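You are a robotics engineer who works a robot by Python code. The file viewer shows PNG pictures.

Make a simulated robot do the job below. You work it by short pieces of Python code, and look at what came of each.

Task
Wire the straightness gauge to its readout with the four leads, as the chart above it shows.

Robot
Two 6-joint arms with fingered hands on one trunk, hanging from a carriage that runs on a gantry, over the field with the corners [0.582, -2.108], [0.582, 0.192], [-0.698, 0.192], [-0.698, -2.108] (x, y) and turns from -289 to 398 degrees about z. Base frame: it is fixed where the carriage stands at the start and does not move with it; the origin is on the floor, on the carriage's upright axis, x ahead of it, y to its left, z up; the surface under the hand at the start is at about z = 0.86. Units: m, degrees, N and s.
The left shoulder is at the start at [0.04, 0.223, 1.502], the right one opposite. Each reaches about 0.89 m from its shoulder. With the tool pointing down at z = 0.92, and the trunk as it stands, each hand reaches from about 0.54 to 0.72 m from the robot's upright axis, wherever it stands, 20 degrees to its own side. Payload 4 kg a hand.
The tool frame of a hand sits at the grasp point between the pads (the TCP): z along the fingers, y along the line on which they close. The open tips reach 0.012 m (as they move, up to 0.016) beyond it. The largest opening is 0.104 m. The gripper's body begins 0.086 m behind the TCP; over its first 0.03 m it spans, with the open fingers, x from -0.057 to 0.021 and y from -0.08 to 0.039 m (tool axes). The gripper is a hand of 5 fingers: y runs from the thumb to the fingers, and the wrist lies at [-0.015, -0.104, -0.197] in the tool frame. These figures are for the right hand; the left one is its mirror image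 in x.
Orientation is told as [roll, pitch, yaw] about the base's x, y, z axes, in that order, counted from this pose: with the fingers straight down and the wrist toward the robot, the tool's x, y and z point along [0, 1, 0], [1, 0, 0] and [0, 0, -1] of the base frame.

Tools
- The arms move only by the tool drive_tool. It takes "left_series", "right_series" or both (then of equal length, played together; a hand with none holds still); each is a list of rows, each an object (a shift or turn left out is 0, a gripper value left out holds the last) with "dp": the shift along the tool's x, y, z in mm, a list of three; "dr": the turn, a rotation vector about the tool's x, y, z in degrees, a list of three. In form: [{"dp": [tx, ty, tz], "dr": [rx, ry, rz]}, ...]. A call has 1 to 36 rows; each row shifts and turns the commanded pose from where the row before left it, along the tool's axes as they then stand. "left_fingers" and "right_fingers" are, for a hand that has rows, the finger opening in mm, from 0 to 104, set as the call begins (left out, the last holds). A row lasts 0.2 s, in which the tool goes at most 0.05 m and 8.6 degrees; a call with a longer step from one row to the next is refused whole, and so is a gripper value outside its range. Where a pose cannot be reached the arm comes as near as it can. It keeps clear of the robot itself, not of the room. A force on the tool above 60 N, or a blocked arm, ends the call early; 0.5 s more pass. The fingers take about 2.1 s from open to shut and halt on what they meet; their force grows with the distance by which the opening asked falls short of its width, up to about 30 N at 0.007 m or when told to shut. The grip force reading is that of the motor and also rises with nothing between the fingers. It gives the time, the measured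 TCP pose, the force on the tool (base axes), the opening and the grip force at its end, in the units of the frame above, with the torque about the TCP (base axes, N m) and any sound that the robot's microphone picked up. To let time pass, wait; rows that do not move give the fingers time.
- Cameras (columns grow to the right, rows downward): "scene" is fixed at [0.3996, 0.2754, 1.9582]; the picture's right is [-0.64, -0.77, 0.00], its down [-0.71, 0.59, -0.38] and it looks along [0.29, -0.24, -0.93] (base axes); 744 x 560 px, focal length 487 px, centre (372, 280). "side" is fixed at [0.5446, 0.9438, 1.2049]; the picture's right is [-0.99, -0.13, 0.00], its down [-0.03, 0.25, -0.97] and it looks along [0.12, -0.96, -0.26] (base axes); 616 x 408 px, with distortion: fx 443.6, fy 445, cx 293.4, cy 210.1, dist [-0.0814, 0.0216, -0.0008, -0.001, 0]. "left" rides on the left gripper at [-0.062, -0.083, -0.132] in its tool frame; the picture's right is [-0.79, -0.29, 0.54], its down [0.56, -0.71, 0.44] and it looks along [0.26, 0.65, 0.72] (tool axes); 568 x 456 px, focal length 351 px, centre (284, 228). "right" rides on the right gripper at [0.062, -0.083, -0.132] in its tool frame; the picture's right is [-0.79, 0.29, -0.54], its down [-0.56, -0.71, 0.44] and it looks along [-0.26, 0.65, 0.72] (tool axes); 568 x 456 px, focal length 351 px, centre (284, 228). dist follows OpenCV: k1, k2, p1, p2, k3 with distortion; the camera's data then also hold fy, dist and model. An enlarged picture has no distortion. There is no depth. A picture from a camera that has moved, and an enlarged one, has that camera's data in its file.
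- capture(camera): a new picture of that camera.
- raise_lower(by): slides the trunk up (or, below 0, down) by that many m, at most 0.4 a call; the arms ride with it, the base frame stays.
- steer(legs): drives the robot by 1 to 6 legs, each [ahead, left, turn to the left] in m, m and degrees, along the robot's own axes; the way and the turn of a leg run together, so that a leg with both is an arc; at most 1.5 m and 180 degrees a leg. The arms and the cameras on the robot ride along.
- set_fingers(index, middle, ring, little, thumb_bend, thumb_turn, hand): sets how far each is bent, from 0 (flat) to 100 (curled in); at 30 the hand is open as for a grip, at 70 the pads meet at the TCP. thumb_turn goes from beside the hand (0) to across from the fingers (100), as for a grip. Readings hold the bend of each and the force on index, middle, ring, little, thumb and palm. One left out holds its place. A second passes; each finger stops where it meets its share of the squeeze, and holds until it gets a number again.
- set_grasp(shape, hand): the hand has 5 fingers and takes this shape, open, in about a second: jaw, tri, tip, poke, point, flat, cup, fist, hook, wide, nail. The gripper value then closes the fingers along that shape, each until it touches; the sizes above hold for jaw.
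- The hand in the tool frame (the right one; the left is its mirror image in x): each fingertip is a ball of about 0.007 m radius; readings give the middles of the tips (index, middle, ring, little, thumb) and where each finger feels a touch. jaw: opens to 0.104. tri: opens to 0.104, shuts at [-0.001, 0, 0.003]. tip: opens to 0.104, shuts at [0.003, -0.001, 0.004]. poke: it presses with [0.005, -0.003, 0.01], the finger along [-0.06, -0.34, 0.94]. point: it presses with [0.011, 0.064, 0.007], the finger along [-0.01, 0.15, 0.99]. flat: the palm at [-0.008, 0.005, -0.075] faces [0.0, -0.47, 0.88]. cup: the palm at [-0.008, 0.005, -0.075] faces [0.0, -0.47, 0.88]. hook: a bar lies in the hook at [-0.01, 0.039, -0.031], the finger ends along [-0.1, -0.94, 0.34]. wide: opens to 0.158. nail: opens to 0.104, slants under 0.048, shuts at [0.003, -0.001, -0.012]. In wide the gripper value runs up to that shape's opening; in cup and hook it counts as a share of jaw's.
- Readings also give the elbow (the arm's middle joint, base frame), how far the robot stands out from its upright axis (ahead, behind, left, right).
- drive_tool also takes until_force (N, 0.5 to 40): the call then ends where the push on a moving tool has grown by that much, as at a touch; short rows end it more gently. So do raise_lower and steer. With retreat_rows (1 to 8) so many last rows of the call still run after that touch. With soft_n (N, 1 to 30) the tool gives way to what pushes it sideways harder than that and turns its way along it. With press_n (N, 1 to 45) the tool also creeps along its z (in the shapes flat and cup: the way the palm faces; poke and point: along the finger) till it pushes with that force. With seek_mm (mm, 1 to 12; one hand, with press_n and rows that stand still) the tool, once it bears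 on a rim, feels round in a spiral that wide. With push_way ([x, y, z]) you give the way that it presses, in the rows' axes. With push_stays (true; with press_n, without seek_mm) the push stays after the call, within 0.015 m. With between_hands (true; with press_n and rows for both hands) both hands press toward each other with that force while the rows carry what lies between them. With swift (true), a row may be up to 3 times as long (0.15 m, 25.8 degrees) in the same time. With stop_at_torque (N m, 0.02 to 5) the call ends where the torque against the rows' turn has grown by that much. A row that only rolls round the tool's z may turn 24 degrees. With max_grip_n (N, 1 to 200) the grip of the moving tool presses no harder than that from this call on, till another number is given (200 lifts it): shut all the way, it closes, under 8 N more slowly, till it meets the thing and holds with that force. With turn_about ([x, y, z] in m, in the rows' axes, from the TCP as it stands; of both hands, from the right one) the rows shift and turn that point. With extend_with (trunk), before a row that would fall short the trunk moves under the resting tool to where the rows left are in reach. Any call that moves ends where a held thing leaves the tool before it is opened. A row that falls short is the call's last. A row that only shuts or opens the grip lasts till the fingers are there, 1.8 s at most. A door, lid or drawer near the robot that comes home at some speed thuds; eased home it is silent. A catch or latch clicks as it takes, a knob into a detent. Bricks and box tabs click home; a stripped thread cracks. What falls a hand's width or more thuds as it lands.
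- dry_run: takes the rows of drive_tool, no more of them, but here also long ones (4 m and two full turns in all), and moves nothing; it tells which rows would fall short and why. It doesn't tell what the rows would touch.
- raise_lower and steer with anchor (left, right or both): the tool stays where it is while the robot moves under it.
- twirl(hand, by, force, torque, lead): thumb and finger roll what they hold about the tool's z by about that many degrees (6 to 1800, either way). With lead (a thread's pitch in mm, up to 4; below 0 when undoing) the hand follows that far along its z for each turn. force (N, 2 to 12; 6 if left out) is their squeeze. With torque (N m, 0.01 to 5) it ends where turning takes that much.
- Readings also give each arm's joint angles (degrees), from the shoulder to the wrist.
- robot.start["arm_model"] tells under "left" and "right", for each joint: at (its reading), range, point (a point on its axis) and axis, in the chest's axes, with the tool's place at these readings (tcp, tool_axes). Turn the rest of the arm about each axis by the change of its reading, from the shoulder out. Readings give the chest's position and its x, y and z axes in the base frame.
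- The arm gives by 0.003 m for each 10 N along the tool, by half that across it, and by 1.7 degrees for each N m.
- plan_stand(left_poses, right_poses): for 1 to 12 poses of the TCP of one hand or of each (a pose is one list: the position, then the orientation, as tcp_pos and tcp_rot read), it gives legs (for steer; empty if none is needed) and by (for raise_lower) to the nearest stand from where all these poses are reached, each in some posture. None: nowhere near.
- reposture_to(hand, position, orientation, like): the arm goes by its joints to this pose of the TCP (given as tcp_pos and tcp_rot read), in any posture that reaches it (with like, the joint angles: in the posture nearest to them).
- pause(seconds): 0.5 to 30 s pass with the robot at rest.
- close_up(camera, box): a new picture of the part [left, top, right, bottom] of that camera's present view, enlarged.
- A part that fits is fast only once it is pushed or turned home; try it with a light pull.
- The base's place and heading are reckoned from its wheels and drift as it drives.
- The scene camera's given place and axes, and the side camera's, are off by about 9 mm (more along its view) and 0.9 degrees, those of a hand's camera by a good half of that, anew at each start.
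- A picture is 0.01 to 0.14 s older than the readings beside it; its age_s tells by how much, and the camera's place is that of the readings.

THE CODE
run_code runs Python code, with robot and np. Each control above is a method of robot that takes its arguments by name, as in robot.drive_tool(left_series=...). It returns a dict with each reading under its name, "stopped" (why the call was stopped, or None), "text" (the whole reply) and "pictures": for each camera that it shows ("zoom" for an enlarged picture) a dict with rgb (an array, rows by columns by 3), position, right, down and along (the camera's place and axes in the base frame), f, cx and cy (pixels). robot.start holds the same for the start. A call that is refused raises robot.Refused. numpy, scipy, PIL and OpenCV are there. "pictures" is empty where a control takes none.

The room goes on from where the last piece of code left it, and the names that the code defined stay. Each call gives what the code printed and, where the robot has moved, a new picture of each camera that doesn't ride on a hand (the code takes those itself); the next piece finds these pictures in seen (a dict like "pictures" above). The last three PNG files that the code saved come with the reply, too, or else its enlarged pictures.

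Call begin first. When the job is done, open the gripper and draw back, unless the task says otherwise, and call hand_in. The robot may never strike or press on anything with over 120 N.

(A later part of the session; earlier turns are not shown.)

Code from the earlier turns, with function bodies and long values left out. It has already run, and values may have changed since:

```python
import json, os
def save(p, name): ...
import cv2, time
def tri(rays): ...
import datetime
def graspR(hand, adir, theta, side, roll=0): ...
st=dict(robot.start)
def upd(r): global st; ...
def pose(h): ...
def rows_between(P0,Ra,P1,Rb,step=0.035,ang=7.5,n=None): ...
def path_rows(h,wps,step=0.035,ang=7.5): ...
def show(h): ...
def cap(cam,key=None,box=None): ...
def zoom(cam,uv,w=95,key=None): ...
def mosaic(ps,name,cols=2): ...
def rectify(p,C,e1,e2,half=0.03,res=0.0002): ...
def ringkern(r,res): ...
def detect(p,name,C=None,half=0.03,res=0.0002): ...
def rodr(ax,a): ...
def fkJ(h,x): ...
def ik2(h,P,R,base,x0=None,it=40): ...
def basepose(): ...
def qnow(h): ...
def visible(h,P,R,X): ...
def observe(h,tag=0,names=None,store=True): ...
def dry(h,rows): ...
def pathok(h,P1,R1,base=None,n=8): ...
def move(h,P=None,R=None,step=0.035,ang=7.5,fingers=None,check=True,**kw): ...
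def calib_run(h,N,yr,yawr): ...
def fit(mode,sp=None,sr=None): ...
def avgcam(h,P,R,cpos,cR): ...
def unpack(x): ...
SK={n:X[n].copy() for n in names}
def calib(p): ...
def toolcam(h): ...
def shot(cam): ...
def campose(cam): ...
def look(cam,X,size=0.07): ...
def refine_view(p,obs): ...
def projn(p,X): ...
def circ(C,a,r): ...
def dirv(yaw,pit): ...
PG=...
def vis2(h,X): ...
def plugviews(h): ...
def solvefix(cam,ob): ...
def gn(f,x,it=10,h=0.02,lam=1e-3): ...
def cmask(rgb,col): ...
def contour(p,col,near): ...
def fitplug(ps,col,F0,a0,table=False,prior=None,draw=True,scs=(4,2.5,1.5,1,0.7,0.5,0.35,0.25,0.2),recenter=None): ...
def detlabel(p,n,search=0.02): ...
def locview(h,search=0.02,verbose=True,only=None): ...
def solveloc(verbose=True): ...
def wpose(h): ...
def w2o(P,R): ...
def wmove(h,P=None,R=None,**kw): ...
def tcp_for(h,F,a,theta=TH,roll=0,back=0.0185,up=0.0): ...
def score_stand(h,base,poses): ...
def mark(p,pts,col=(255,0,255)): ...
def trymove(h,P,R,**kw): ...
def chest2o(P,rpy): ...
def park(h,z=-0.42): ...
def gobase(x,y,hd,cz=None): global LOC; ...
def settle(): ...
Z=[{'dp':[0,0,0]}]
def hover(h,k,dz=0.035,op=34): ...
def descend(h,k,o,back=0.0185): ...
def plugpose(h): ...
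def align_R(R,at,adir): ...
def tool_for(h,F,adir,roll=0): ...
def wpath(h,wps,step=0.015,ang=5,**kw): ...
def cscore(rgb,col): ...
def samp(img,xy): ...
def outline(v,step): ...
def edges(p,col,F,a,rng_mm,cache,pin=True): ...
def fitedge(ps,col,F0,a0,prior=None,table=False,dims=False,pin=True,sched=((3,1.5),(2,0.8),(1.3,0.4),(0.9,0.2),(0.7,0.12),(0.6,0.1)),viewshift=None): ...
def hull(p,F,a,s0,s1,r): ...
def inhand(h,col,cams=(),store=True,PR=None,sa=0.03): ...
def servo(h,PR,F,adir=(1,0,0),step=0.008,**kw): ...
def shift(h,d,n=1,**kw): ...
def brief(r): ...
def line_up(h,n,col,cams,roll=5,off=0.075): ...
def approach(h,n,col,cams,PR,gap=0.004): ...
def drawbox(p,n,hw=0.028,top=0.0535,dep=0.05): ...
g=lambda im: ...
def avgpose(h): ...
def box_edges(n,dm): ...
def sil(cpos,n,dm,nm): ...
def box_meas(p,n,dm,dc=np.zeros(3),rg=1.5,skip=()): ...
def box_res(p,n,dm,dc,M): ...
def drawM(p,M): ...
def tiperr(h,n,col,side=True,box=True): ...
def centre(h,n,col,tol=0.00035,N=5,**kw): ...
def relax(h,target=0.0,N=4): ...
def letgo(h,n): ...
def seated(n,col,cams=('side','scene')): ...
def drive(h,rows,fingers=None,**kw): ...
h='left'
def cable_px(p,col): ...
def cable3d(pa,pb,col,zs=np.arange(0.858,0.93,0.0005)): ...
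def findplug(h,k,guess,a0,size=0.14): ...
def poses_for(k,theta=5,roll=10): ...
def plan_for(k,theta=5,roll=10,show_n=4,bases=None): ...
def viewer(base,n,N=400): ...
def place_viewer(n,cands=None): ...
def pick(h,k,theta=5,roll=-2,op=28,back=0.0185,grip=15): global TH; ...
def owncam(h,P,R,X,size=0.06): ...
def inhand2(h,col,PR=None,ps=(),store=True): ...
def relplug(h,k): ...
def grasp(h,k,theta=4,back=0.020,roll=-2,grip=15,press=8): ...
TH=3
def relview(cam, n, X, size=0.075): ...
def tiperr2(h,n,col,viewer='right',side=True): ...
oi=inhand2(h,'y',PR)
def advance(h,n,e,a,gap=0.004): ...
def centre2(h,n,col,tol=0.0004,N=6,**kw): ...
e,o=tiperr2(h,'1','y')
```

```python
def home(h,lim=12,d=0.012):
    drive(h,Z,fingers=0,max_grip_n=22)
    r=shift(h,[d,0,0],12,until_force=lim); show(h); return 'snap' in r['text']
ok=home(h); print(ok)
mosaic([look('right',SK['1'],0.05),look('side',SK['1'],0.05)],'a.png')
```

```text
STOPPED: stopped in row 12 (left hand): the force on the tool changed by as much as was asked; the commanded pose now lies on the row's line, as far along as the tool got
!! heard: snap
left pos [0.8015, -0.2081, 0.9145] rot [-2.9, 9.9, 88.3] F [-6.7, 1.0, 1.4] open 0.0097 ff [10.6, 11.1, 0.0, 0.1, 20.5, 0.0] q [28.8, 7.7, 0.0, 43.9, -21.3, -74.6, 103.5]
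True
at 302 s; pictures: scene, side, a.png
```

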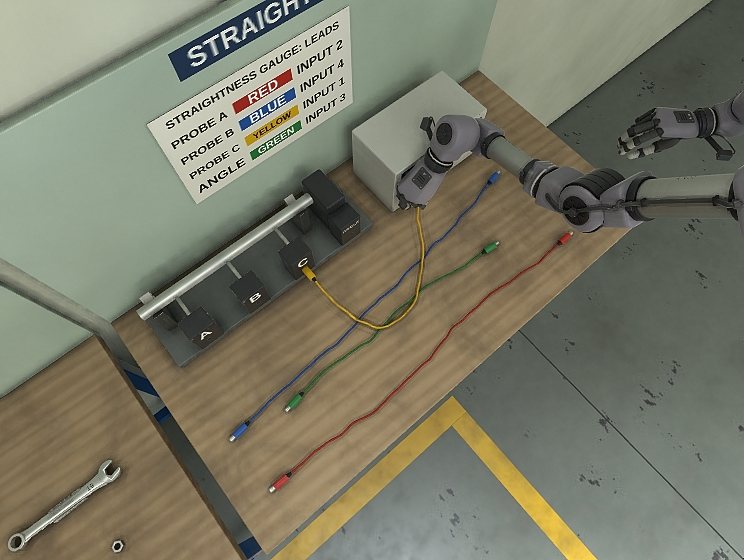

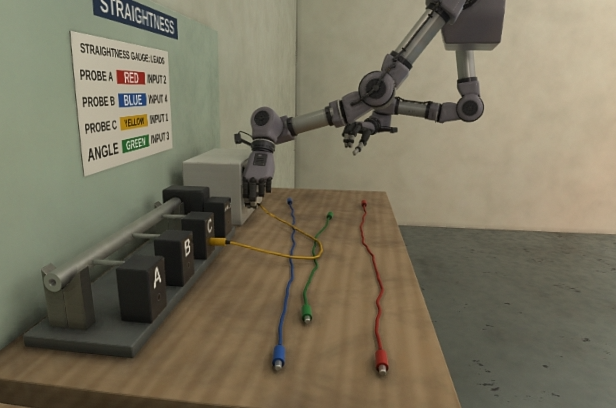

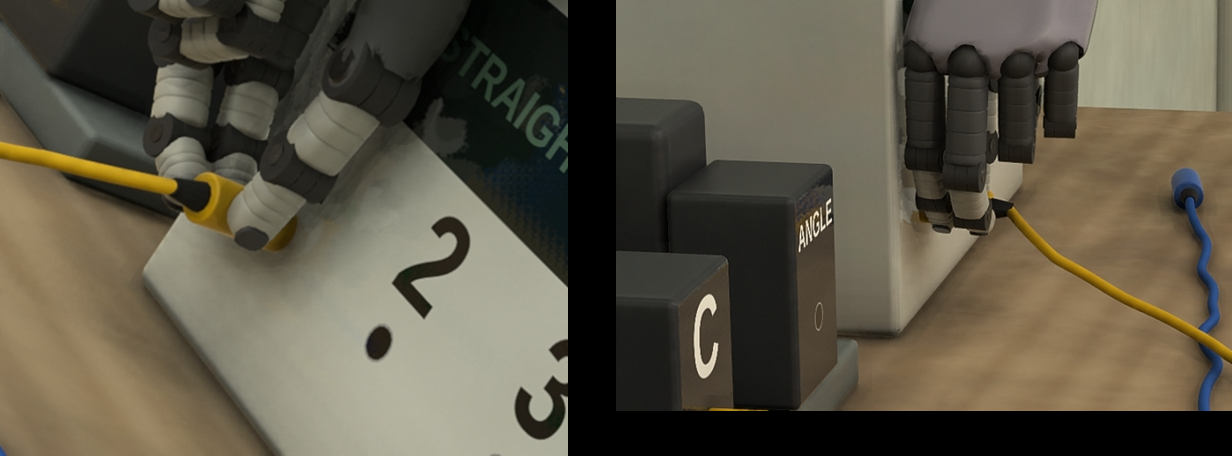

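```python
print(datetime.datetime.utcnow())
h='left'; settle(); show(h)
if st[h+'_opening']<0.02 and st[h+'_tcp_pos'][0]>0.79:
    letgo(h,'1')
wmove(h,[0.68,-0.33,1.02],graspR(h,[0.6,-0.8,0],1,1,5))
mosaic(seated('1','y'),'a.png')
save(look('scene',[0.65,0.0,0.87],0.75),'b.png')
```

```text
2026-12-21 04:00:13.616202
left pos [0.8015, -0.208, 0.9145] rot [-2.9, 9.9, 88.3] F [-6.8, 1.1, 2.2] open 0.0097 ff [10.5, 11.1, 0.0, 0.0, 20.5, 0.1] q [28.8, 7.7, 0.0, 43.9, -21.3, -74.5, 103.5]
relaxed [0.9, 1.5, -1.2] [0.8009, -0.2078, 0.916]
relaxed [0.9, 1.5, -1.2] [0.8009, -0.2078, 0.916]
left pos [0.7999, -0.2085, 0.9154] rot [-3.3, 10.1, 88.2] F [0.1, -0.6, 0.3] open 0.0297 ff [0.0, 0.0, 0.0, 0.0, 0.0, 0.0] q [27.4, 7.6, 0.0, 46.5, -21.1, -75.4, 103.4]
Traceback (most recent call last):
  File "code68", line 6, in <module>
    wmove(h,[0.68,-0.33,1.02],graspR(h,[0.6,-0.8,0],1,1,5))
    ~~~~~^^^^^^^^^^^^^^^^^^^^^^^^^^^^^^^^^^^^^^^^^^^^^^^^^^
  File "code24", line 50, in wmove
    def wmove(h,P=None,R=None,**kw): return move(h,*w2o(P,R),**kw)
                                            ~~~~^^^^^^^^^^^^^^^^^^
  File "code13", line 14, in move
    if not ok: raise RuntimeError('dry run: '+t)
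               ^^^^^^^^^^^^^^^^^^^^^^^^^^^^^^^^^
RuntimeError: dry run: left hand would fall short: row 8 (row 8: the arm would meet the robot's body; short by 0.012 m and 5.0 degrees; another posture of the arm reaches the last pose; with extend_with the robot looks for a place from which the rows are in reach)
left fingertips at the last pose, as now bent (base frame): [[0.701, -0.324, 1.017], [0.691, -0.31, 1.017], [0.654, -0.316, 1.074], [0.642, -0.306, 1.079], [0.663, -0.345, 1.014]]
at 310 s; pictures: scene, side
```

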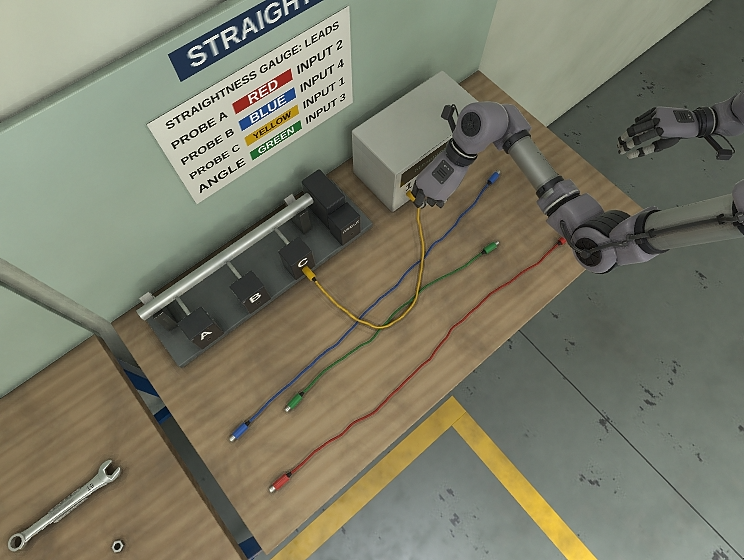

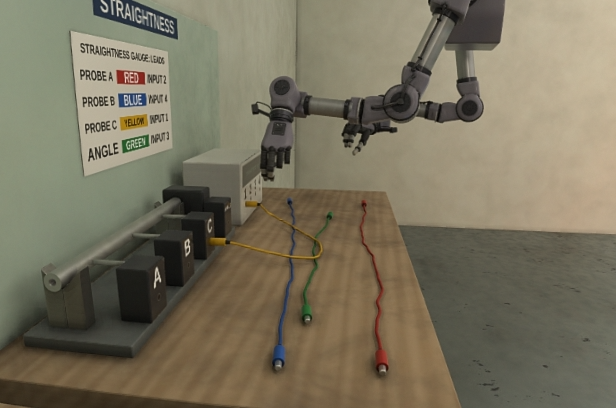

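```python
wmove(h,[0.68,-0.20,1.03],graspR(h,[0.5,-0.85,0],1,1,5))
ims=seated('1','y',('side','right'))
def sceneplug(k,guess=None,size=0.14):
    F,a=PG[k] if guess is None else guess; F=np.array(F,float); a=np.array(a,float)
    p=look('scene',F-a*0.016,size); o=fitplug([p],k[0],F,a,table=True); o=fitedge([look('scene',o['F']-o['a']*0.016,0.1)],k[0],o['F'],o['a'],table=True)
    print('scene',k,o['F'],o['a'],round(o['inl'],2),o['n']); return o
o=sceneplug('gL'); ims+=o['ims']
res=plan_for('gR',4,10,show_n=8)
mosaic(ims,'a.png',3)
```

```text
seated 1 [-0.0621  0.3073  0.4275] [ 0.9997  0.0248 -0.0026] [(123, 0), (63, 0)] 0.62
scene gL [0.6005 0.3259 0.868 ] [-0.1433  0.9897 -0.    ] 0.6 [(126, 53)]
gR 10 (19.0, (0.15, -0.55, 1.5, -20), [[-26.0, 20.0, 93.0, 4.0, -29.0, 29.0], [34.0, 7.0, 35.0, -22.0, -75.0, 115.0]])
gR 10 (18.1, (0.2, -0.62, 1.5, -10), [[-25.0, 23.0, 94.0, 20.0, -29.0, 11.0], [30.0, 3.0, 43.0, -26.0, -75.0, 107.0]])
gR 10 (17.5, (0.2, -0.62, 1.46, -10), [[-29.0, 27.0, 102.0, 17.0, -33.0, 18.0], [27.0, 3.0, 54.0, -25.0, -83.0, 103.0]])
gR 10 (17.4, (0.25, -0.7, 1.46, 0), [[-26.0, 33.0, 99.0, 36.0, -33.0, -0.0], [26.0, 2.0, 56.0, -26.0, -80.0, 95.0]])
gR 10 (17.3, (0.25, -0.7, 1.5, 0), [[-22.0, 29.0, 91.0, 39.0, -31.0, -10.0], [28.0, 2.0, 46.0, -27.0, -72.0, 99.0]])
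gR 10 (17.2, (0.2, -0.7, 1.46, 0), [[-16.0, 30.0, 94.0, 37.0, -38.0, -5.0], [39.0, 1.0, 35.0, -27.0, -72.0, 99.0]])
gR 10 (15.8, (0.15, -0.62, 1.46, -10), [[-20.0, 26.0, 97.0, 21.0, -37.0, 13.0], [41.0, 4.0, 31.0, -26.0, -74.0, 107.0]])
gR 10 (15.7, (0.2, -0.55, 1.5, -20), [[-34.0, 19.0, 97.0, -2.0, -26.0, 34.0], [21.0, 6.0, 56.0, -22.0, -83.0, 113.0]])
at 312 s; pictures: scene, side
```

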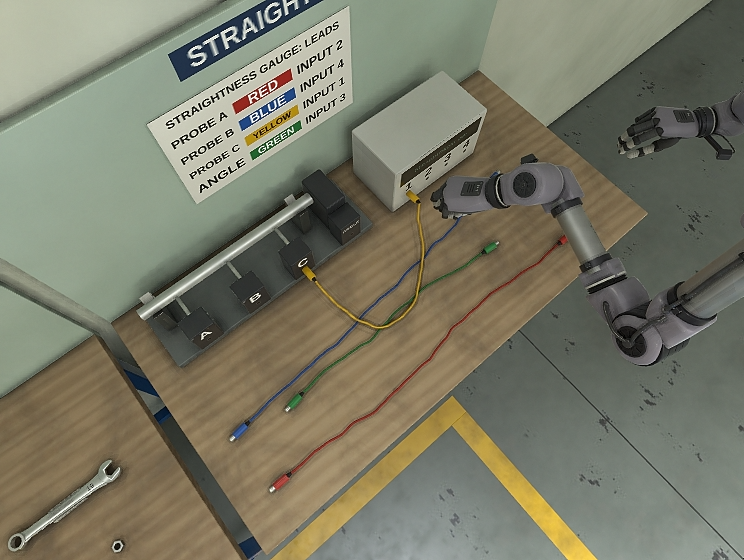

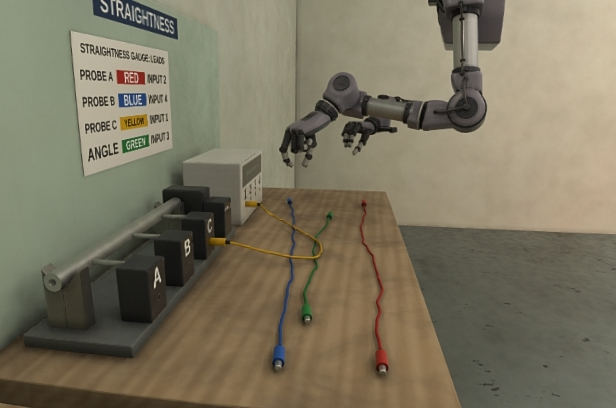

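```python
print(os.getcwd(),[ (f,round(time.time()-os.path.getmtime(f))) for f in ('a.png','b.png')])
gobase(0.18,-0.60,-14,1.50)
place_viewer('3')
if locview('right',search=0.02): solveloc()
for P,R in [([0.66,-0.33,1.01],graspR(h,[0.3,-0.9,0],1,1)),([0.62,-0.28,0.99],graspR(h,[0.0,-1,0],1,1))]:
    if trymove(h,P,R):
        settle()
        if locview(h,search=0.015): solveloc()
mosaic([cap('right'),cap('left')],'v1.png')
```

```text
/workdir/runs/start0 [('a.png', 17), ('b.png', 1782)]
clock: 313.5
base [0.1796, -0.6026, -14.3] [0.1811, -0.6013, 1.5007]
viewer cam [ 0.3597 -0.7698  1.0104] tcp [ 0.5169 -0.7426  0.9682] [ -3.7486 -42.1519  35.0131]
right pos [0.5159, -0.7433, 0.9698] rot [-3.8, -42.0, 35.0] F [-0.9, 0.1, -0.6] open 0.0299 ff [0.0, 0.0, 0.1, 0.0, 0.1, 0.0] q [-24.2, -3.4, 0.0, 107.3, 78.3, -46.7, -92.0]
loc right {'Gl': [-0.6, 1.2], 'G': [0.2, 1.3], '1l': [0.0, 1.0], '2l': [0.1, 1.0], '2': [0.4, 1.1], '3l': [0.1, 1.0], '3': [0.4, 1.1], '4l': [0.2, 0.9], '4': [0.5, 1.1]}
base err mm [-1.9811 -0.8424] deg -0.07455235119475791 res 0.99 last view [-0.01 -0.   -0.5 ]
loc left {'2l': [-0.9, -1.5], '2': [-0.7, -1.8], '3l': [-1.3, -1.5], '3': [-1.2, -1.9], '4l': [-1.8, -1.6], '4': [-1.7, -2.0]}
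base err mm [-0.2737 -0.4204] deg 0.00948428403502001 res 0.83 last view [ 0.31  0.43 -0.02]
loc left {'2l': [-1.4, -0.3], '2': [-1.5, -0.4], '3l': [-1.5, -0.3], '3': [-1.6, -0.3], '4l': [-1.6, -0.3], '4': [-1.6, -0.3]}
base err mm [ 0.0087 -0.0818] deg 0.028167829188463184 res 0.72 last view [0.17 0.79 0.03]
at 318 s; pictures: scene, side, v1.png
```

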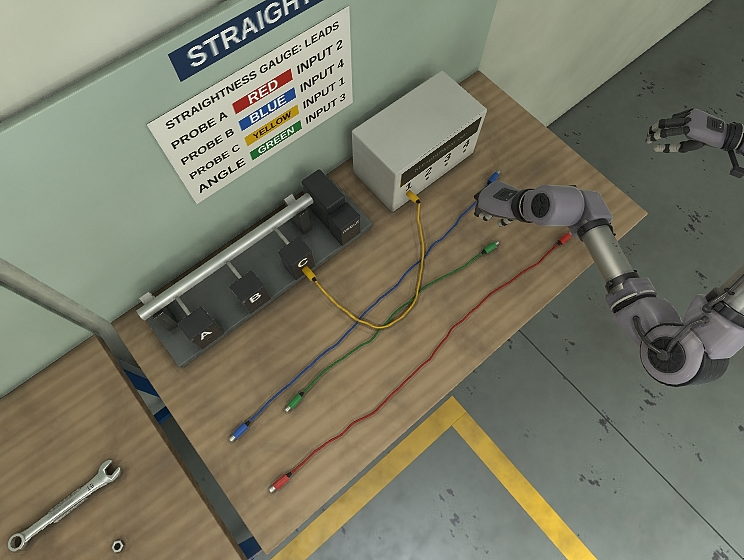

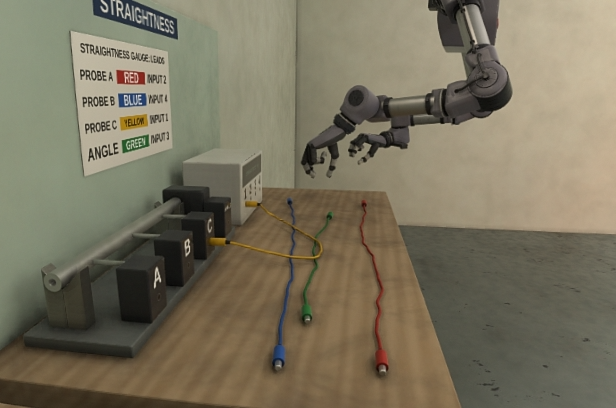

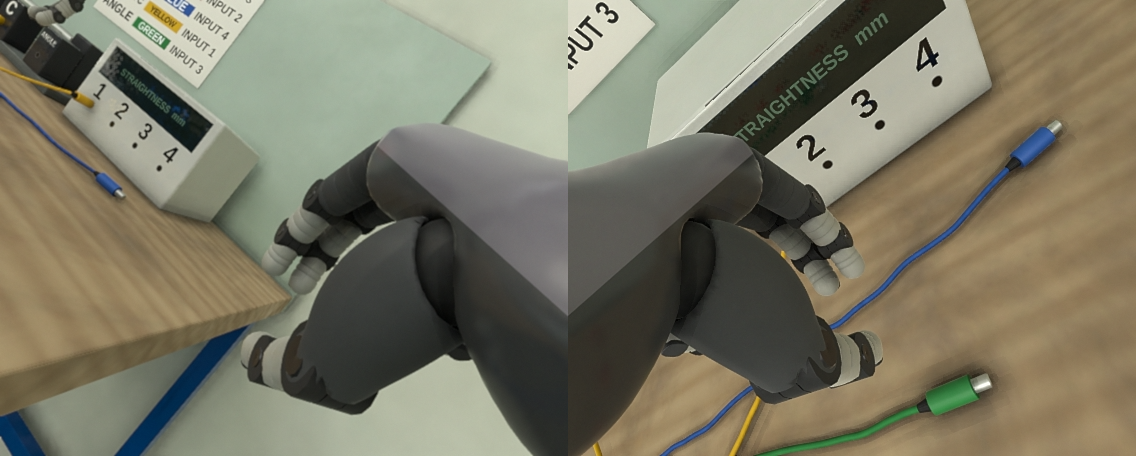

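```python
def pick(h,k,theta=4,roll=-1,op=27,back=0.020,grip=15):
    global TH; TH=theta
    F,a=PG[k]; s=1 if h=='right' else -1
    P,R=tcp_for(h,F,a,theta,roll*s,back)
    wmove(h,[P[0],P[1],max(wpose(h)[0][2]-0.03,P[2]+0.06)],R,fingers=op); wmove(h,P+[0,0,0.03],R,step=0.02,until_force=4)
    return grasp(h,k,theta,back,roll,grip)
o=pick(h,'gR'); mosaic(o['ims']+[look('side',o['F'],0.06)],'v1.png')
```

```text
rel err [  1.3   1.  -22. ] 0.2 0.77
  rel err [-1.3 -0.9 -0.7] 0.5 0.81
  rel err [ 0.5 -0.8 -0.5] 0.2 0.82
STOPPED: stopped in row 8 (left hand): the force on the tool changed by as much as was asked; the commanded pose now lies on the row's line, as far along as the tool got
left pos [0.5926, -0.273, 0.8723] rot [-4.2, -1.1, -3.9] F [0.0, -0.2, 0.3] open 0.0283 ff [0.1, 0.5, 0.0, 0.1, 0.1, 0.1] q [-26.0, 23.6, 0.0, 93.3, 15.1, -29.3, 18.4]
left pos [0.5937, -0.2732, 0.8733] rot [-4.2, -1.1, -3.9] F [-0.9, -0.1, -0.2] open 0.0125 ff [1.7, 1.9, 0.0, 0.0, 3.7, 0.0] q [-26.1, 23.7, 0.0, 93.6, 15.1, -29.4, 18.6]
[[-0.0077, 0.0122, 0.0035], [0.0105, 0.0112, 0.0044], [0.0259, -0.0078, -0.0586], [0.0424, -0.0087, -0.0653], [0.0, -0.0151, 0.0034]]
left pos [0.5939, -0.2732, 0.8724] rot [-4.2, -1.1, -4.1] F [-1.3, -0.7, 7.8] open 0.0118 ff [1.8, 4.0, 0.0, 0.0, 6.0, 0.1] q [-25.9, 23.6, 0.0, 93.3, 15.2, -29.2, 18.3]
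left pos [0.5936, -0.2732, 0.872] rot [-4.1, -1.1, -4.1] F [-1.1, -0.3, 7.0] open 0.0126 ff [6.1, 8.7, 0.0, 0.0, 16.0, 0.0] q [-25.9, 23.5, 0.0, 93.2, 15.0, -29.1, 18.3]
[[-0.0073, 0.0126, 0.0031], [0.0098, 0.0096, 0.0025], [0.0266, -0.0041, -0.0644], [0.0434, -0.0062, -0.0711], [0.0003, -0.0135, 0.0017]]
inhand [-20.   -0.7   5.3] [-0.998  0.026  0.053] 0.75 [(89, 44)] axis beyond tips [1.5, 1.2, 2.5] middle from front 29.8
left pos [0.5913, -0.2738, 0.8768] rot [-4.1, -1.1, -4.0] F [0.2, -0.2, -0.5] open 0.0119 ff [5.9, 6.8, 0.0, 0.0, 12.8, 0.0] q [-26.6, 24.1, 0.0, 94.5, 14.8, -29.7, 19.3]
inhand [-19.9  -0.2   6. ] [-0.998  0.032  0.047] 0.82 [(89, 38)] axis beyond tips [2.4, 0.7, 3.4] middle from front 29.4
at 331 s; pictures: scene, side, v1.png
```

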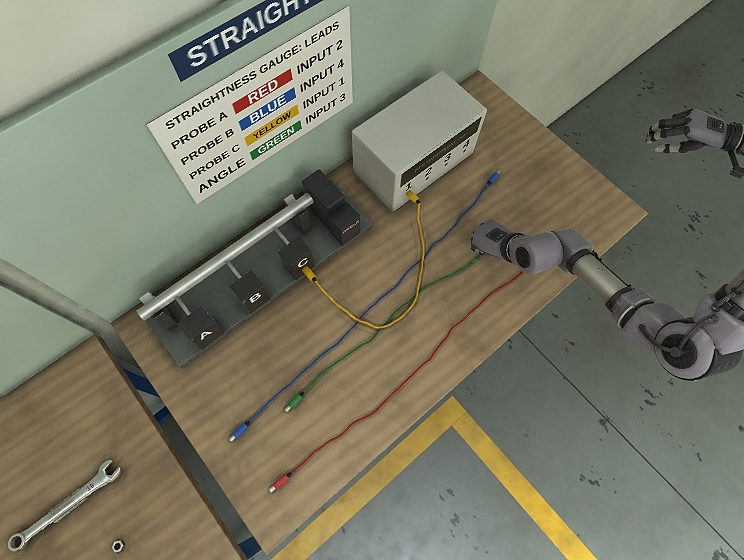

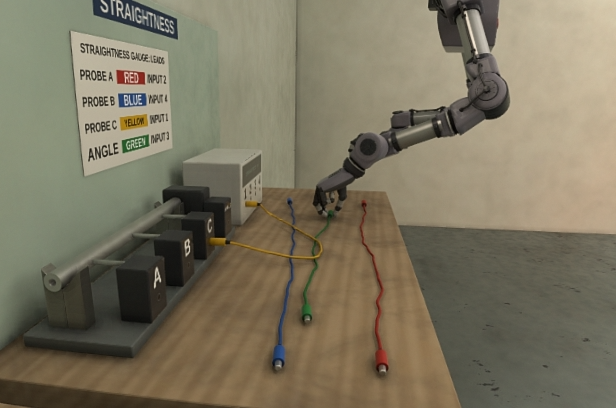

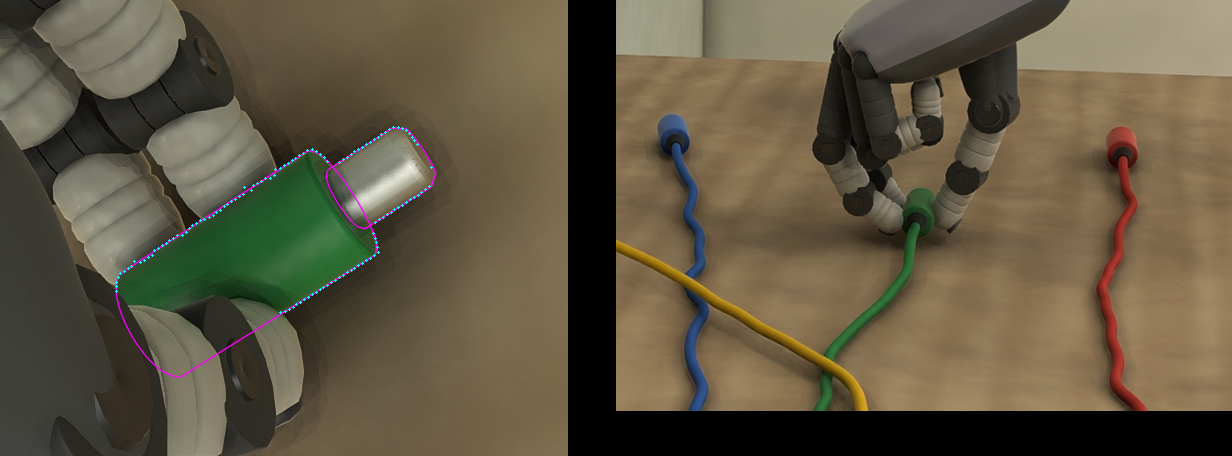

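```python
def to_readout(h,n,col,mid=None):
    global TH; TH=3
    F,a=plugpose(h); T=SK[n]-[0.075,0,0]; am=a*[1,1,0]+[1,0,0]
    wpath(h,[tool_for(h,[F[0],F[1],0.905],a*[1,1,0],2),tool_for(h,mid if mid is not None else [(F[0]+T[0])/2,(F[1]+T[1])/2,0.915],am,6),tool_for(h,T,[1,0,0],10)],step=0.012); settle(); show(h)
    assert st[h+'_finger forces'][4]>8
    ob=locview(h,search=0.01); PR=solveloc() if ob else avgpose(h)
    oi=inhand2(h,col,PR); print('own tip',(oi['F']+oi['a']*0.012-SK[n])*1000,oi['a'])
    e,o=tiperr2(h,n,col); return e,o,oi
def centre2(h,n,col,tol=0.0006,N=4,**kw):
    for i in range(N):
        e,o=tiperr2(h,n,col,**kw)
        if np.linalg.norm(e[1:])<tol or i==N-1: break
        shift(h,[0.0005,-e[1]*0.9,-e[2]*0.9],1)
    return e,o
e,o,oi=to_readout(h,'3','g'); ims=oi['ims']+o['ims']
if np.linalg.norm(oi['F']+oi['a']*0.012-SK['3']-e)<0.003:
    advance(h,'3',e,(o['a']+oi['a'])/2,gap=0.005); e,o=centre2(h,'3','g'); ims+=o['ims']
mosaic(ims,'v1.png',3)
```

```text
left pos [0.7281, -0.3367, 0.9164] rot [-2.9, 9.6, 87.7] F [-0.5, 0.0, -0.8] open 0.0115 ff [6.4, 6.8, 0.1, 0.0, 12.8, 0.0] q [14.0, 4.3, 0.0, 67.1, -23.4, -84.5, 104.8]
loc left {'2l': [-1.6, 1.9], '2': [-0.8, 1.3], '3l': [-0.9, 1.8], '3': [-0.4, 1.0]}
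base err mm [-0.0632 -0.0784] deg 0.035124172309093336 res 0.74 last view [-0.23  0.16 -0.48]
inhand [-19.7  -0.3   6.2] [-0.998  0.029  0.05 ] 0.73 [(90, 28)] axis beyond tips [2.3, 0.8, 3.5] middle from front 29.2
own tip [-62.6274  -0.2827   0.5941] [ 0.9999 -0.0109 -0.0034]
    right fix ['3'] [ 0.73 -0.91 -0.76]
  odo [-62.44  -0.41   1.09] -> tip [-62.47  -0.31   0.58] a [ 1.    -0.011 -0.013] [ 1.    -0.011 -0.004] [(82, 34), (11, 26)] 0.78
left pos [0.7858, -0.3367, 0.9138] rot [-3.5, 9.5, 88.5] F [0.1, 0.0, -0.1] open 0.011 ff [6.4, 6.6, 0.1, 0.0, 12.9, 0.1] q [25.9, 5.0, 0.0, 49.0, -23.6, -78.1, 107.3]
    right fix ['4'] [ 0.78 -1.12 -0.62]
  odo [-4.79 -0.19 -1.2 ] -> tip [-3.92 -0.27 -0.43] a [ 1.     0.002 -0.005] [1.    0.005 0.007] [(77, 29), (11, 46)] 0.53
at 339 s; pictures: scene, side, v1.png
```

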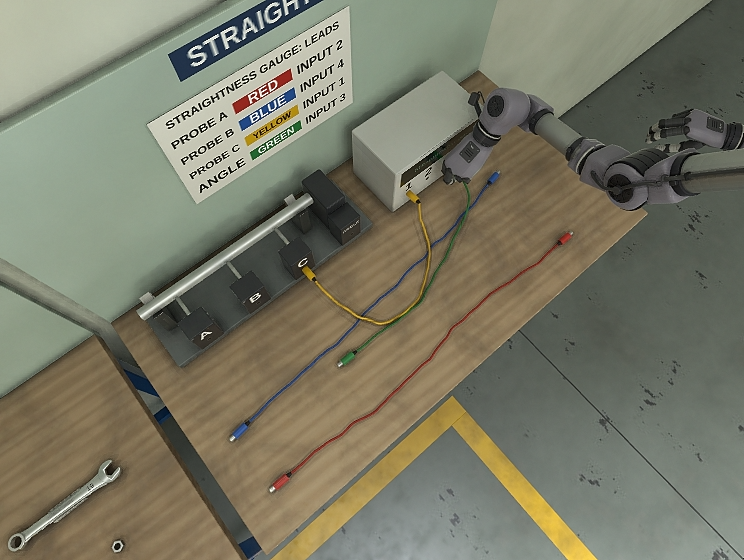

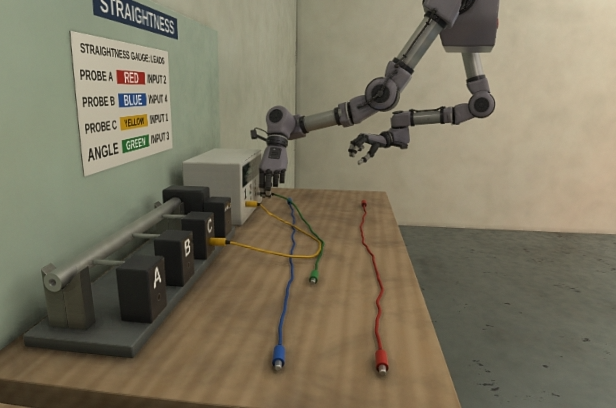

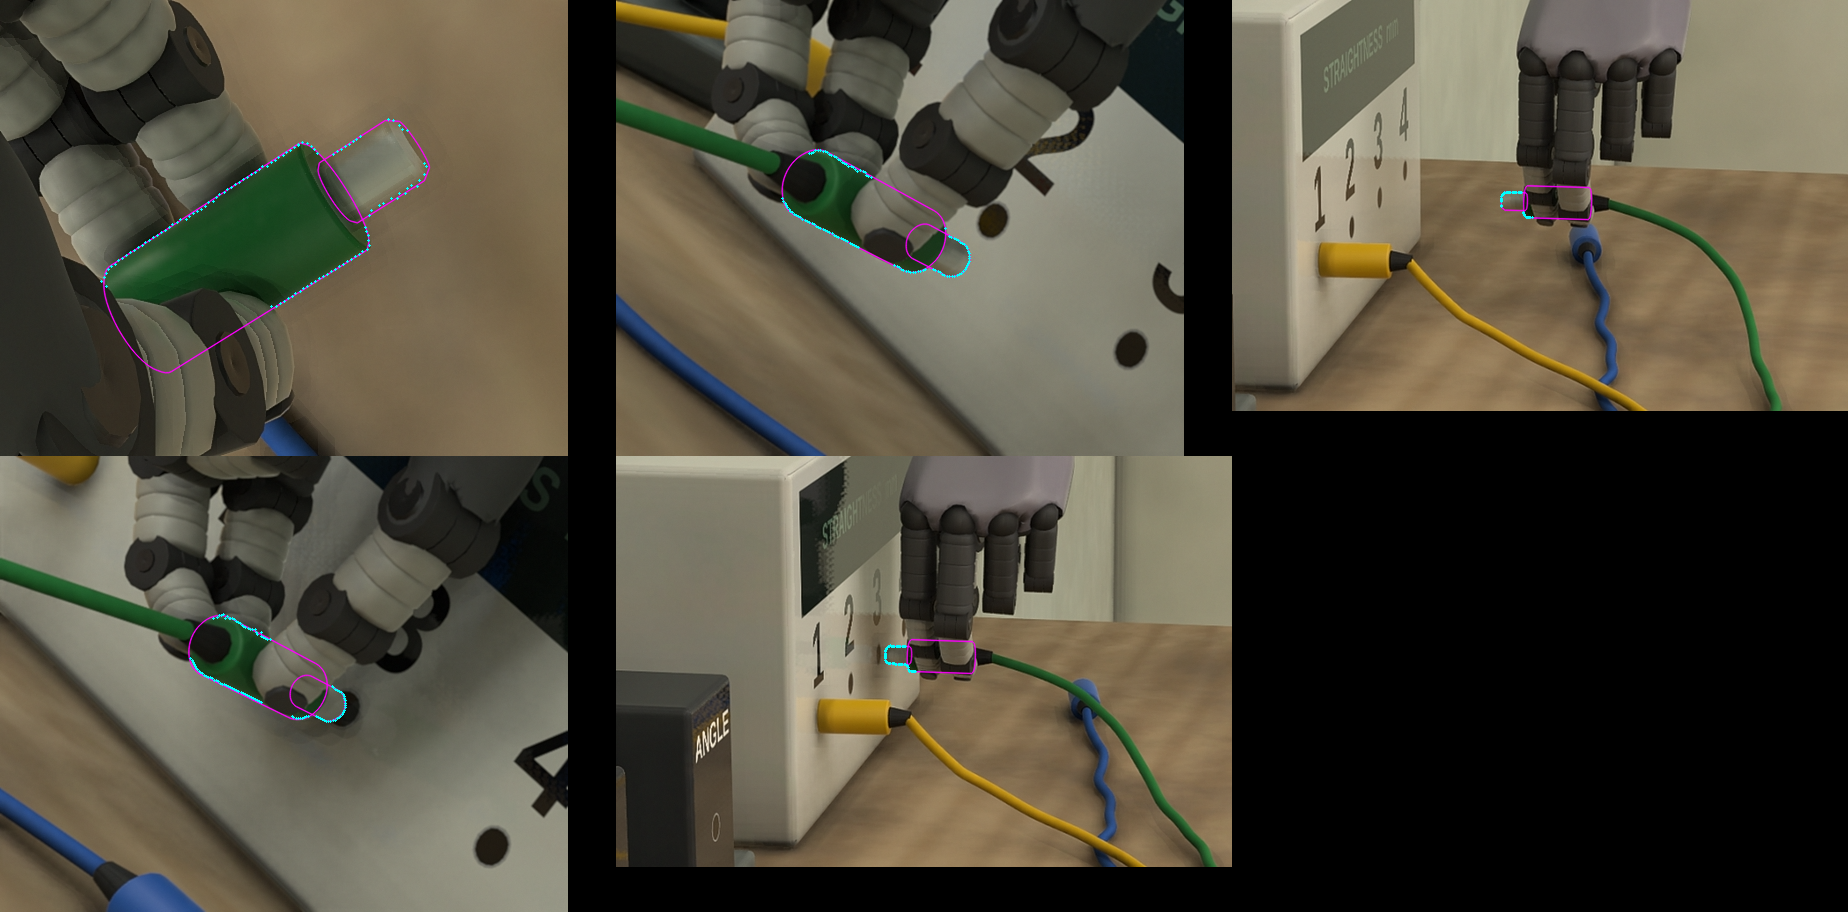

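```python
def push_in(h,n,col,e,meas):
    r=shift(h,[-e[0]+0.0045,-e[1]*0.7,-e[2]*0.7],11,until_force=3); show(h)
    e,_=meas()
    if e[0]<0.0015 or np.linalg.norm(e[1:])>0.0014: print('not entered',e); return False
    r=shift(h,[0.008,0,0],8,until_force=6); show(h)
    e,_=meas()
    if e[0]<0.005: print('stuck',e); return False
    return home(h)
ok=push_in(h,'3','g',e,lambda:tiperr2(h,'3','g')); print(ok)
ims=[look('right',SK['3'],0.05),look('side',SK['3'],0.05)]
if ok:
    letgo(h,'3'); ims+=seated('3','g',('side','right'))
mosaic(ims,'v1.png')
```

```text
left pos [0.7926, -0.3359, 0.9135] rot [-3.5, 9.5, 88.5] F [-2.0, 0.1, 1.3] open 0.0109 ff [6.6, 6.6, 0.1, 0.1, 13.2, 0.1] q [27.7, 5.2, 0.0, 45.9, -23.7, -76.9, 107.6]
    right fix ['4'] [ 0.38 -0.48  0.01]
  odo [ 1.96  0.89 -0.34] -> tip [2.53 0.41 0.02] a [1.    0.007 0.01 ] [1.    0.005 0.007] [(69, 28), (10, 38)] 0.63
left pos [0.7989, -0.3359, 0.9131] rot [-3.2, 9.4, 88.6] F [-7.5, 0.1, 1.5] open 0.0107 ff [7.1, 6.6, 0.0, 0.1, 13.5, 0.0] q [29.5, 5.3, 0.0, 42.9, -23.8, -75.9, 107.9]
    right fix ['4'] [ 0.09 -0.16 -0.25]
  odo [ 7.83  0.92 -1.77] -> tip [ 7.19  1.16 -0.78] a [1.    0.008 0.012] [1.    0.006 0.002] [(70, 22), (6, 36)] 0.46
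STOPPED: stopped in row 11 (left hand): the force on the tool changed by as much as was asked; the commanded pose now lies on the row's line, as far along as the tool got
left pos [0.8026, -0.3359, 0.9122] rot [-2.8, 9.5, 88.9] F [-7.3, 1.6, 0.8] open 0.01 ff [10.0, 11.0, 0.0, 0.0, 20.6, 0.0] q [31.1, 5.4, 0.0, 40.1, -23.7, -75.2, 108.2]
False
at 347 s; pictures: scene, side, v1.png
```

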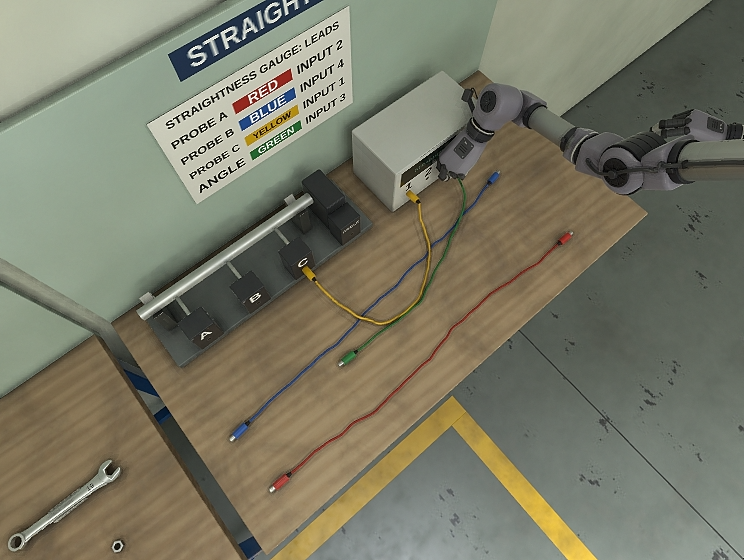

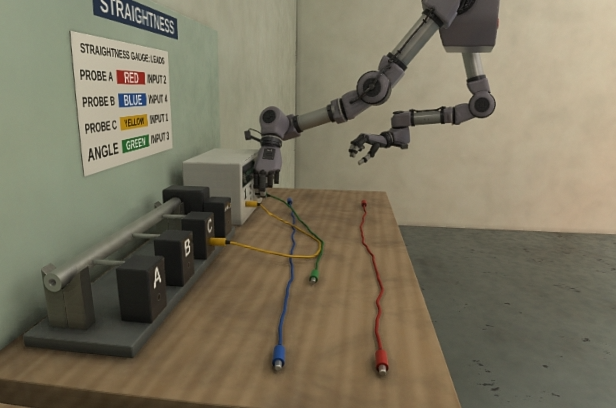

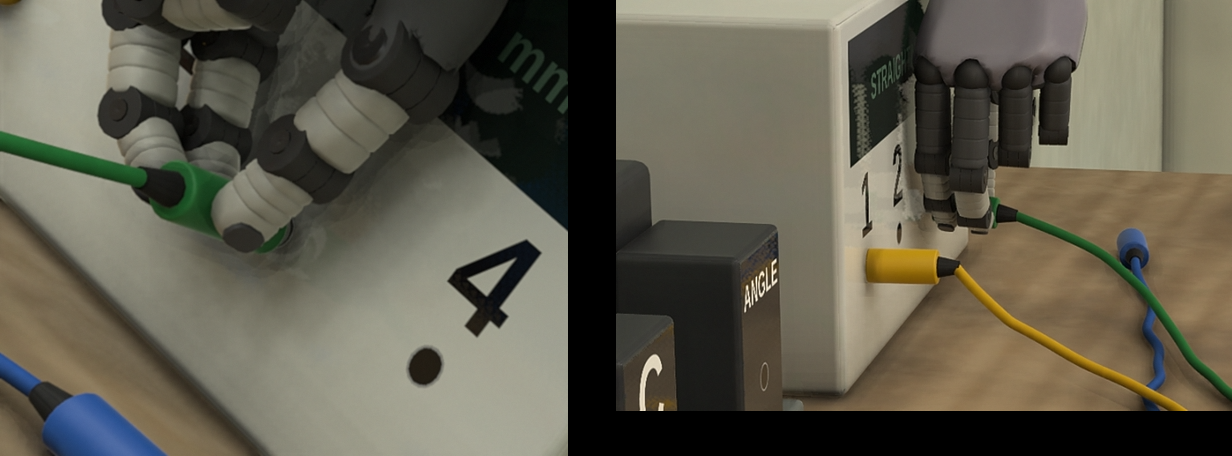

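```python
relax(h,0,4); show(h); print(st[h+'_fingertips'])
def depth(n,col,cams,x0=-0.003):
    ps=[(relview(c,n,SK[n]-[0.018,0,0],0.06) if c in('left','right') else look(c,SK[n]-[0.018,0,0],0.06)) for c in cams]
    best=None
    for x in (x0-0.003,x0,x0+0.003):
        o=fitedge(ps,col,SK[n]+[x,0,0],[1,0,0],pin=False,prior=lambda F,a:list((F+a*0.005-SK[n])[1:]/0.0002)+list((a-[1,0,0])/0.01))
        sc=o['inl']*sum(k[0] for k in o['n'])
        print('  depth',n,((o['F']-SK[n])*1000).round(2),o['a'].round(3),o['n'],round(o['inl'],2))
        if best is None or sc>best[0]: best=(sc,o)
    return best[1]
o=depth('3','g',('right','side')); P,R=avgpose(h); print('tool',R.T@(o['F']-P)*1000,R.T@o['a'],P)
mosaic(o['ims']+[cap('left')],'v1.png',3)
```

```text
relaxed [-1.3, 1.4, -1.0] [0.8021, -0.3362, 0.9133]
left pos [0.8021, -0.3362, 0.9133] rot [-3.4, 9.4, 88.3] F [-1.3, 1.4, -1.0] open 0.0099 ff [9.7, 10.9, 0.1, 0.0, 19.2, 0.1] q [29.9, 5.3, 0.0, 42.0, -23.9, -75.4, 107.9]
[[-0.0061, 0.0116, 0.0033], [0.01, 0.0118, 0.0039], [0.027, -0.0039, -0.0664], [0.0434, -0.0062, -0.0711], [0.0034, -0.0126, 0.0018]]
    right fix ['4'] [ 0.37 -0.35  0.65]
  depth 3 [-4.26  0.43 -0.39] [ 0.999 -0.008  0.048] [(76, 0), (8, 0)] 0.37
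  depth 3 [-4.24  0.46 -0.35] [ 0.999 -0.008  0.049] [(77, 0), (11, 0)] 0.38
  depth 3 [-4.45  0.31 -0.35] [ 0.999 -0.002  0.046] [(77, 0), (7, 0)] 0.35
tool [-16.3617  -0.3552   4.7783] [-0.9999  0.0128  0.0077] [ 0.801  -0.3362  0.9131]
at 348 s; pictures: scene, side, v1.png
```

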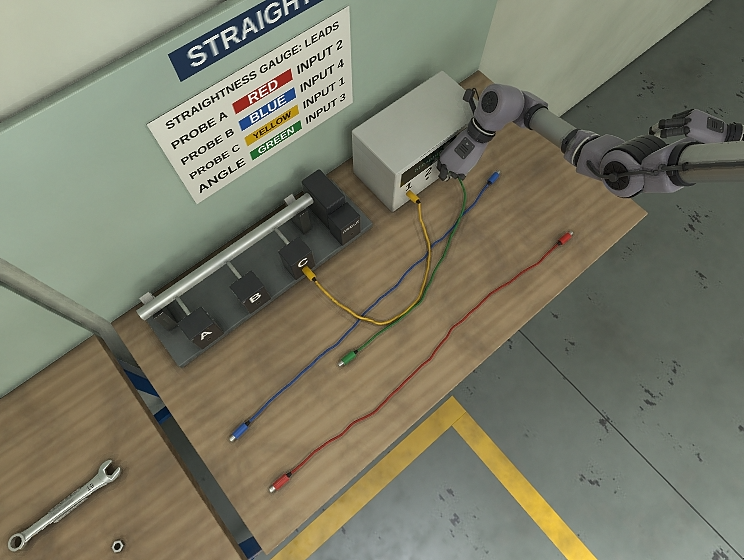

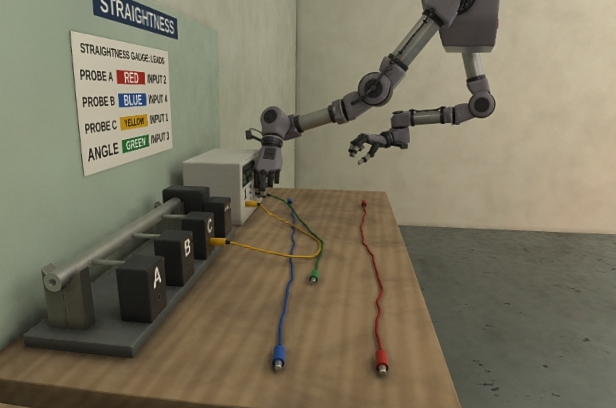

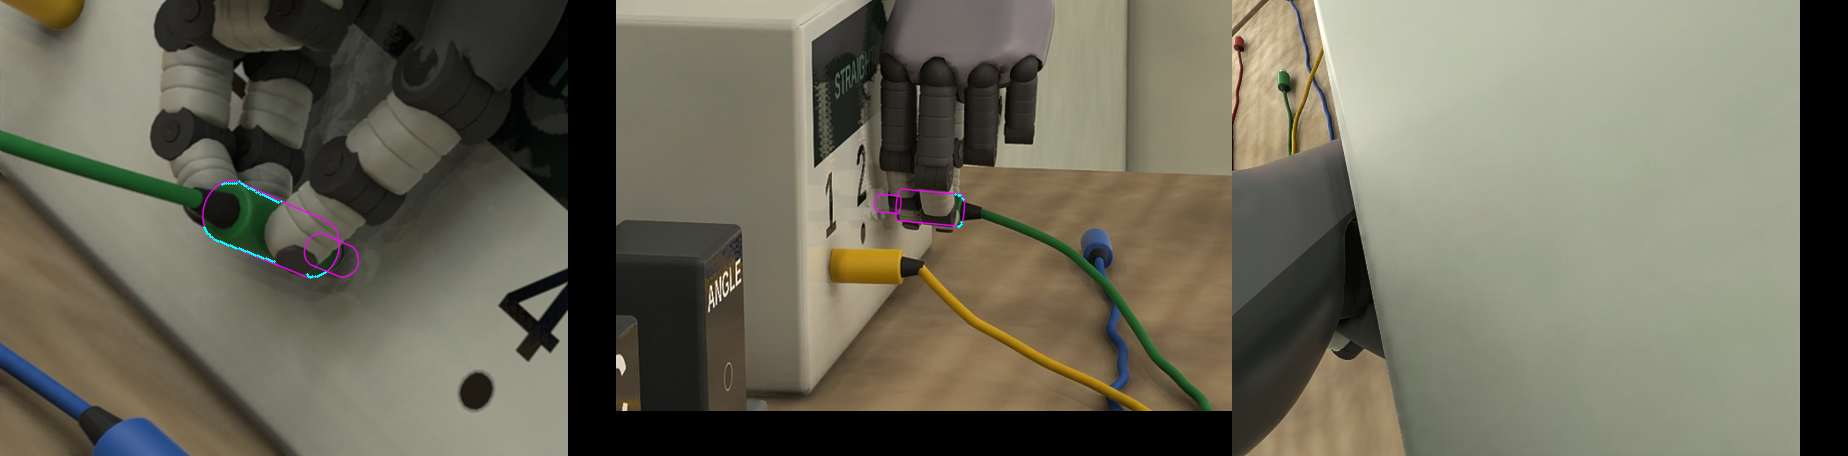

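```python
shift(h,[0,0,0.0015],1); show(h)
drive(h,Z*2,fingers=21); show(h)
o=depth('3','g',('right','side'),x0=-0.004); ims=o['ims']
P,R=avgpose(h); F=o['F']; a=o['a']
P1,R1=tcp_for(h,F,[1,0,0],4.5,-10,back=0.0205); P1[1:]+=(-a*0.02)[1:]*0.5; P1[2]-=0.0005
print('move',(P1-P)*1000)
if o['F'][0]-SK['3'][0]>-0.007:
    drive(h,rows_between(P,R,P1,R1,0.002,1),until_force=2); show(h)
    drive(h,Z*2,fingers=0,max_grip_n=28); show(h); print(st[h+'_fingertips'])
    o=depth('3','g',('right','side'),x0=-0.004); P,R=avgpose(h); print('tool',R.T@(o['F']-P)*1000,R.T@o['a'],P); ims+=o['ims']
mosaic(ims,'v1.png')
```

```text
left pos [0.8015, -0.3363, 0.9144] rot [-3.4, 9.4, 88.3] F [-0.5, 1.9, -3.3] open 0.0095 ff [9.2, 11.4, 0.0, 0.0, 18.5, 0.0] q [29.9, 5.3, 0.0, 42.4, -23.9, -75.7, 107.8]
left pos [0.8023, -0.3363, 0.9159] rot [-3.5, 9.5, 88.4] F [0.1, -0.9, -0.1] open 0.0232 ff [0.1, 0.1, 0.0, 0.0, 0.1, 0.0] q [29.9, 5.2, 0.0, 42.5, -23.9, -75.7, 107.8]
    right fix ['4'] [ 0.08 -0.27 -0.86]
  depth 3 [-3.97  0.48  0.48] [ 1.    -0.014  0.017] [(91, 0), (24, 0)] 0.44
  depth 3 [-3.96  0.47  0.47] [ 1.    -0.014  0.016] [(90, 0), (24, 0)] 0.43
  depth 3 [-3.96  0.51  0.52] [ 1.    -0.014  0.017] [(90, 0), (24, 0)] 0.44
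move [-5.0477  0.0165 -3.1149]
left pos [0.7978, -0.3363, 0.9133] rot [-4.6, 10.2, 89.8] F [-0.4, -0.1, -0.4] open 0.0232 ff [0.0, 0.0, 0.0, 0.1, 0.1, 0.0] q [28.2, 5.3, 0.0, 45.0, -23.1, -76.2, 109.4]
left pos [0.7982, -0.3365, 0.9135] rot [-4.6, 10.2, 89.8] F [-0.3, -0.3, -0.9] open 0.0115 ff [11.3, 13.4, 0.0, 0.0, 24.9, 0.0] q [28.2, 5.3, 0.0, 45.0, -23.1, -76.2, 109.4]
[[-0.006, 0.0108, 0.0031], [0.0101, 0.0111, 0.0043], [0.0258, -0.0072, -0.0596], [0.0426, -0.0099, -0.0652], [-0.0004, -0.0126, 0.0022]]
    right fix ['4'] [ 0.96 -1.34 -0.64]
  depth 3 [-4.49  0.19  0.22] [1.    0.008 0.017] [(72, 0), (11, 0)] 0.53
  depth 3 [-4.5   0.17  0.23] [1.    0.008 0.017] [(70, 0), (11, 0)] 0.53
  depth 3 [-4.5   0.18  0.22] [1.    0.009 0.017] [(71, 0), (11, 0)] 0.55
tool [-20.3871  -0.3486   5.5054] [-0.9981  0.0079  0.0605] [ 0.7966 -0.3369  0.9138]
at 353 s; pictures: scene, side, v1.png
```

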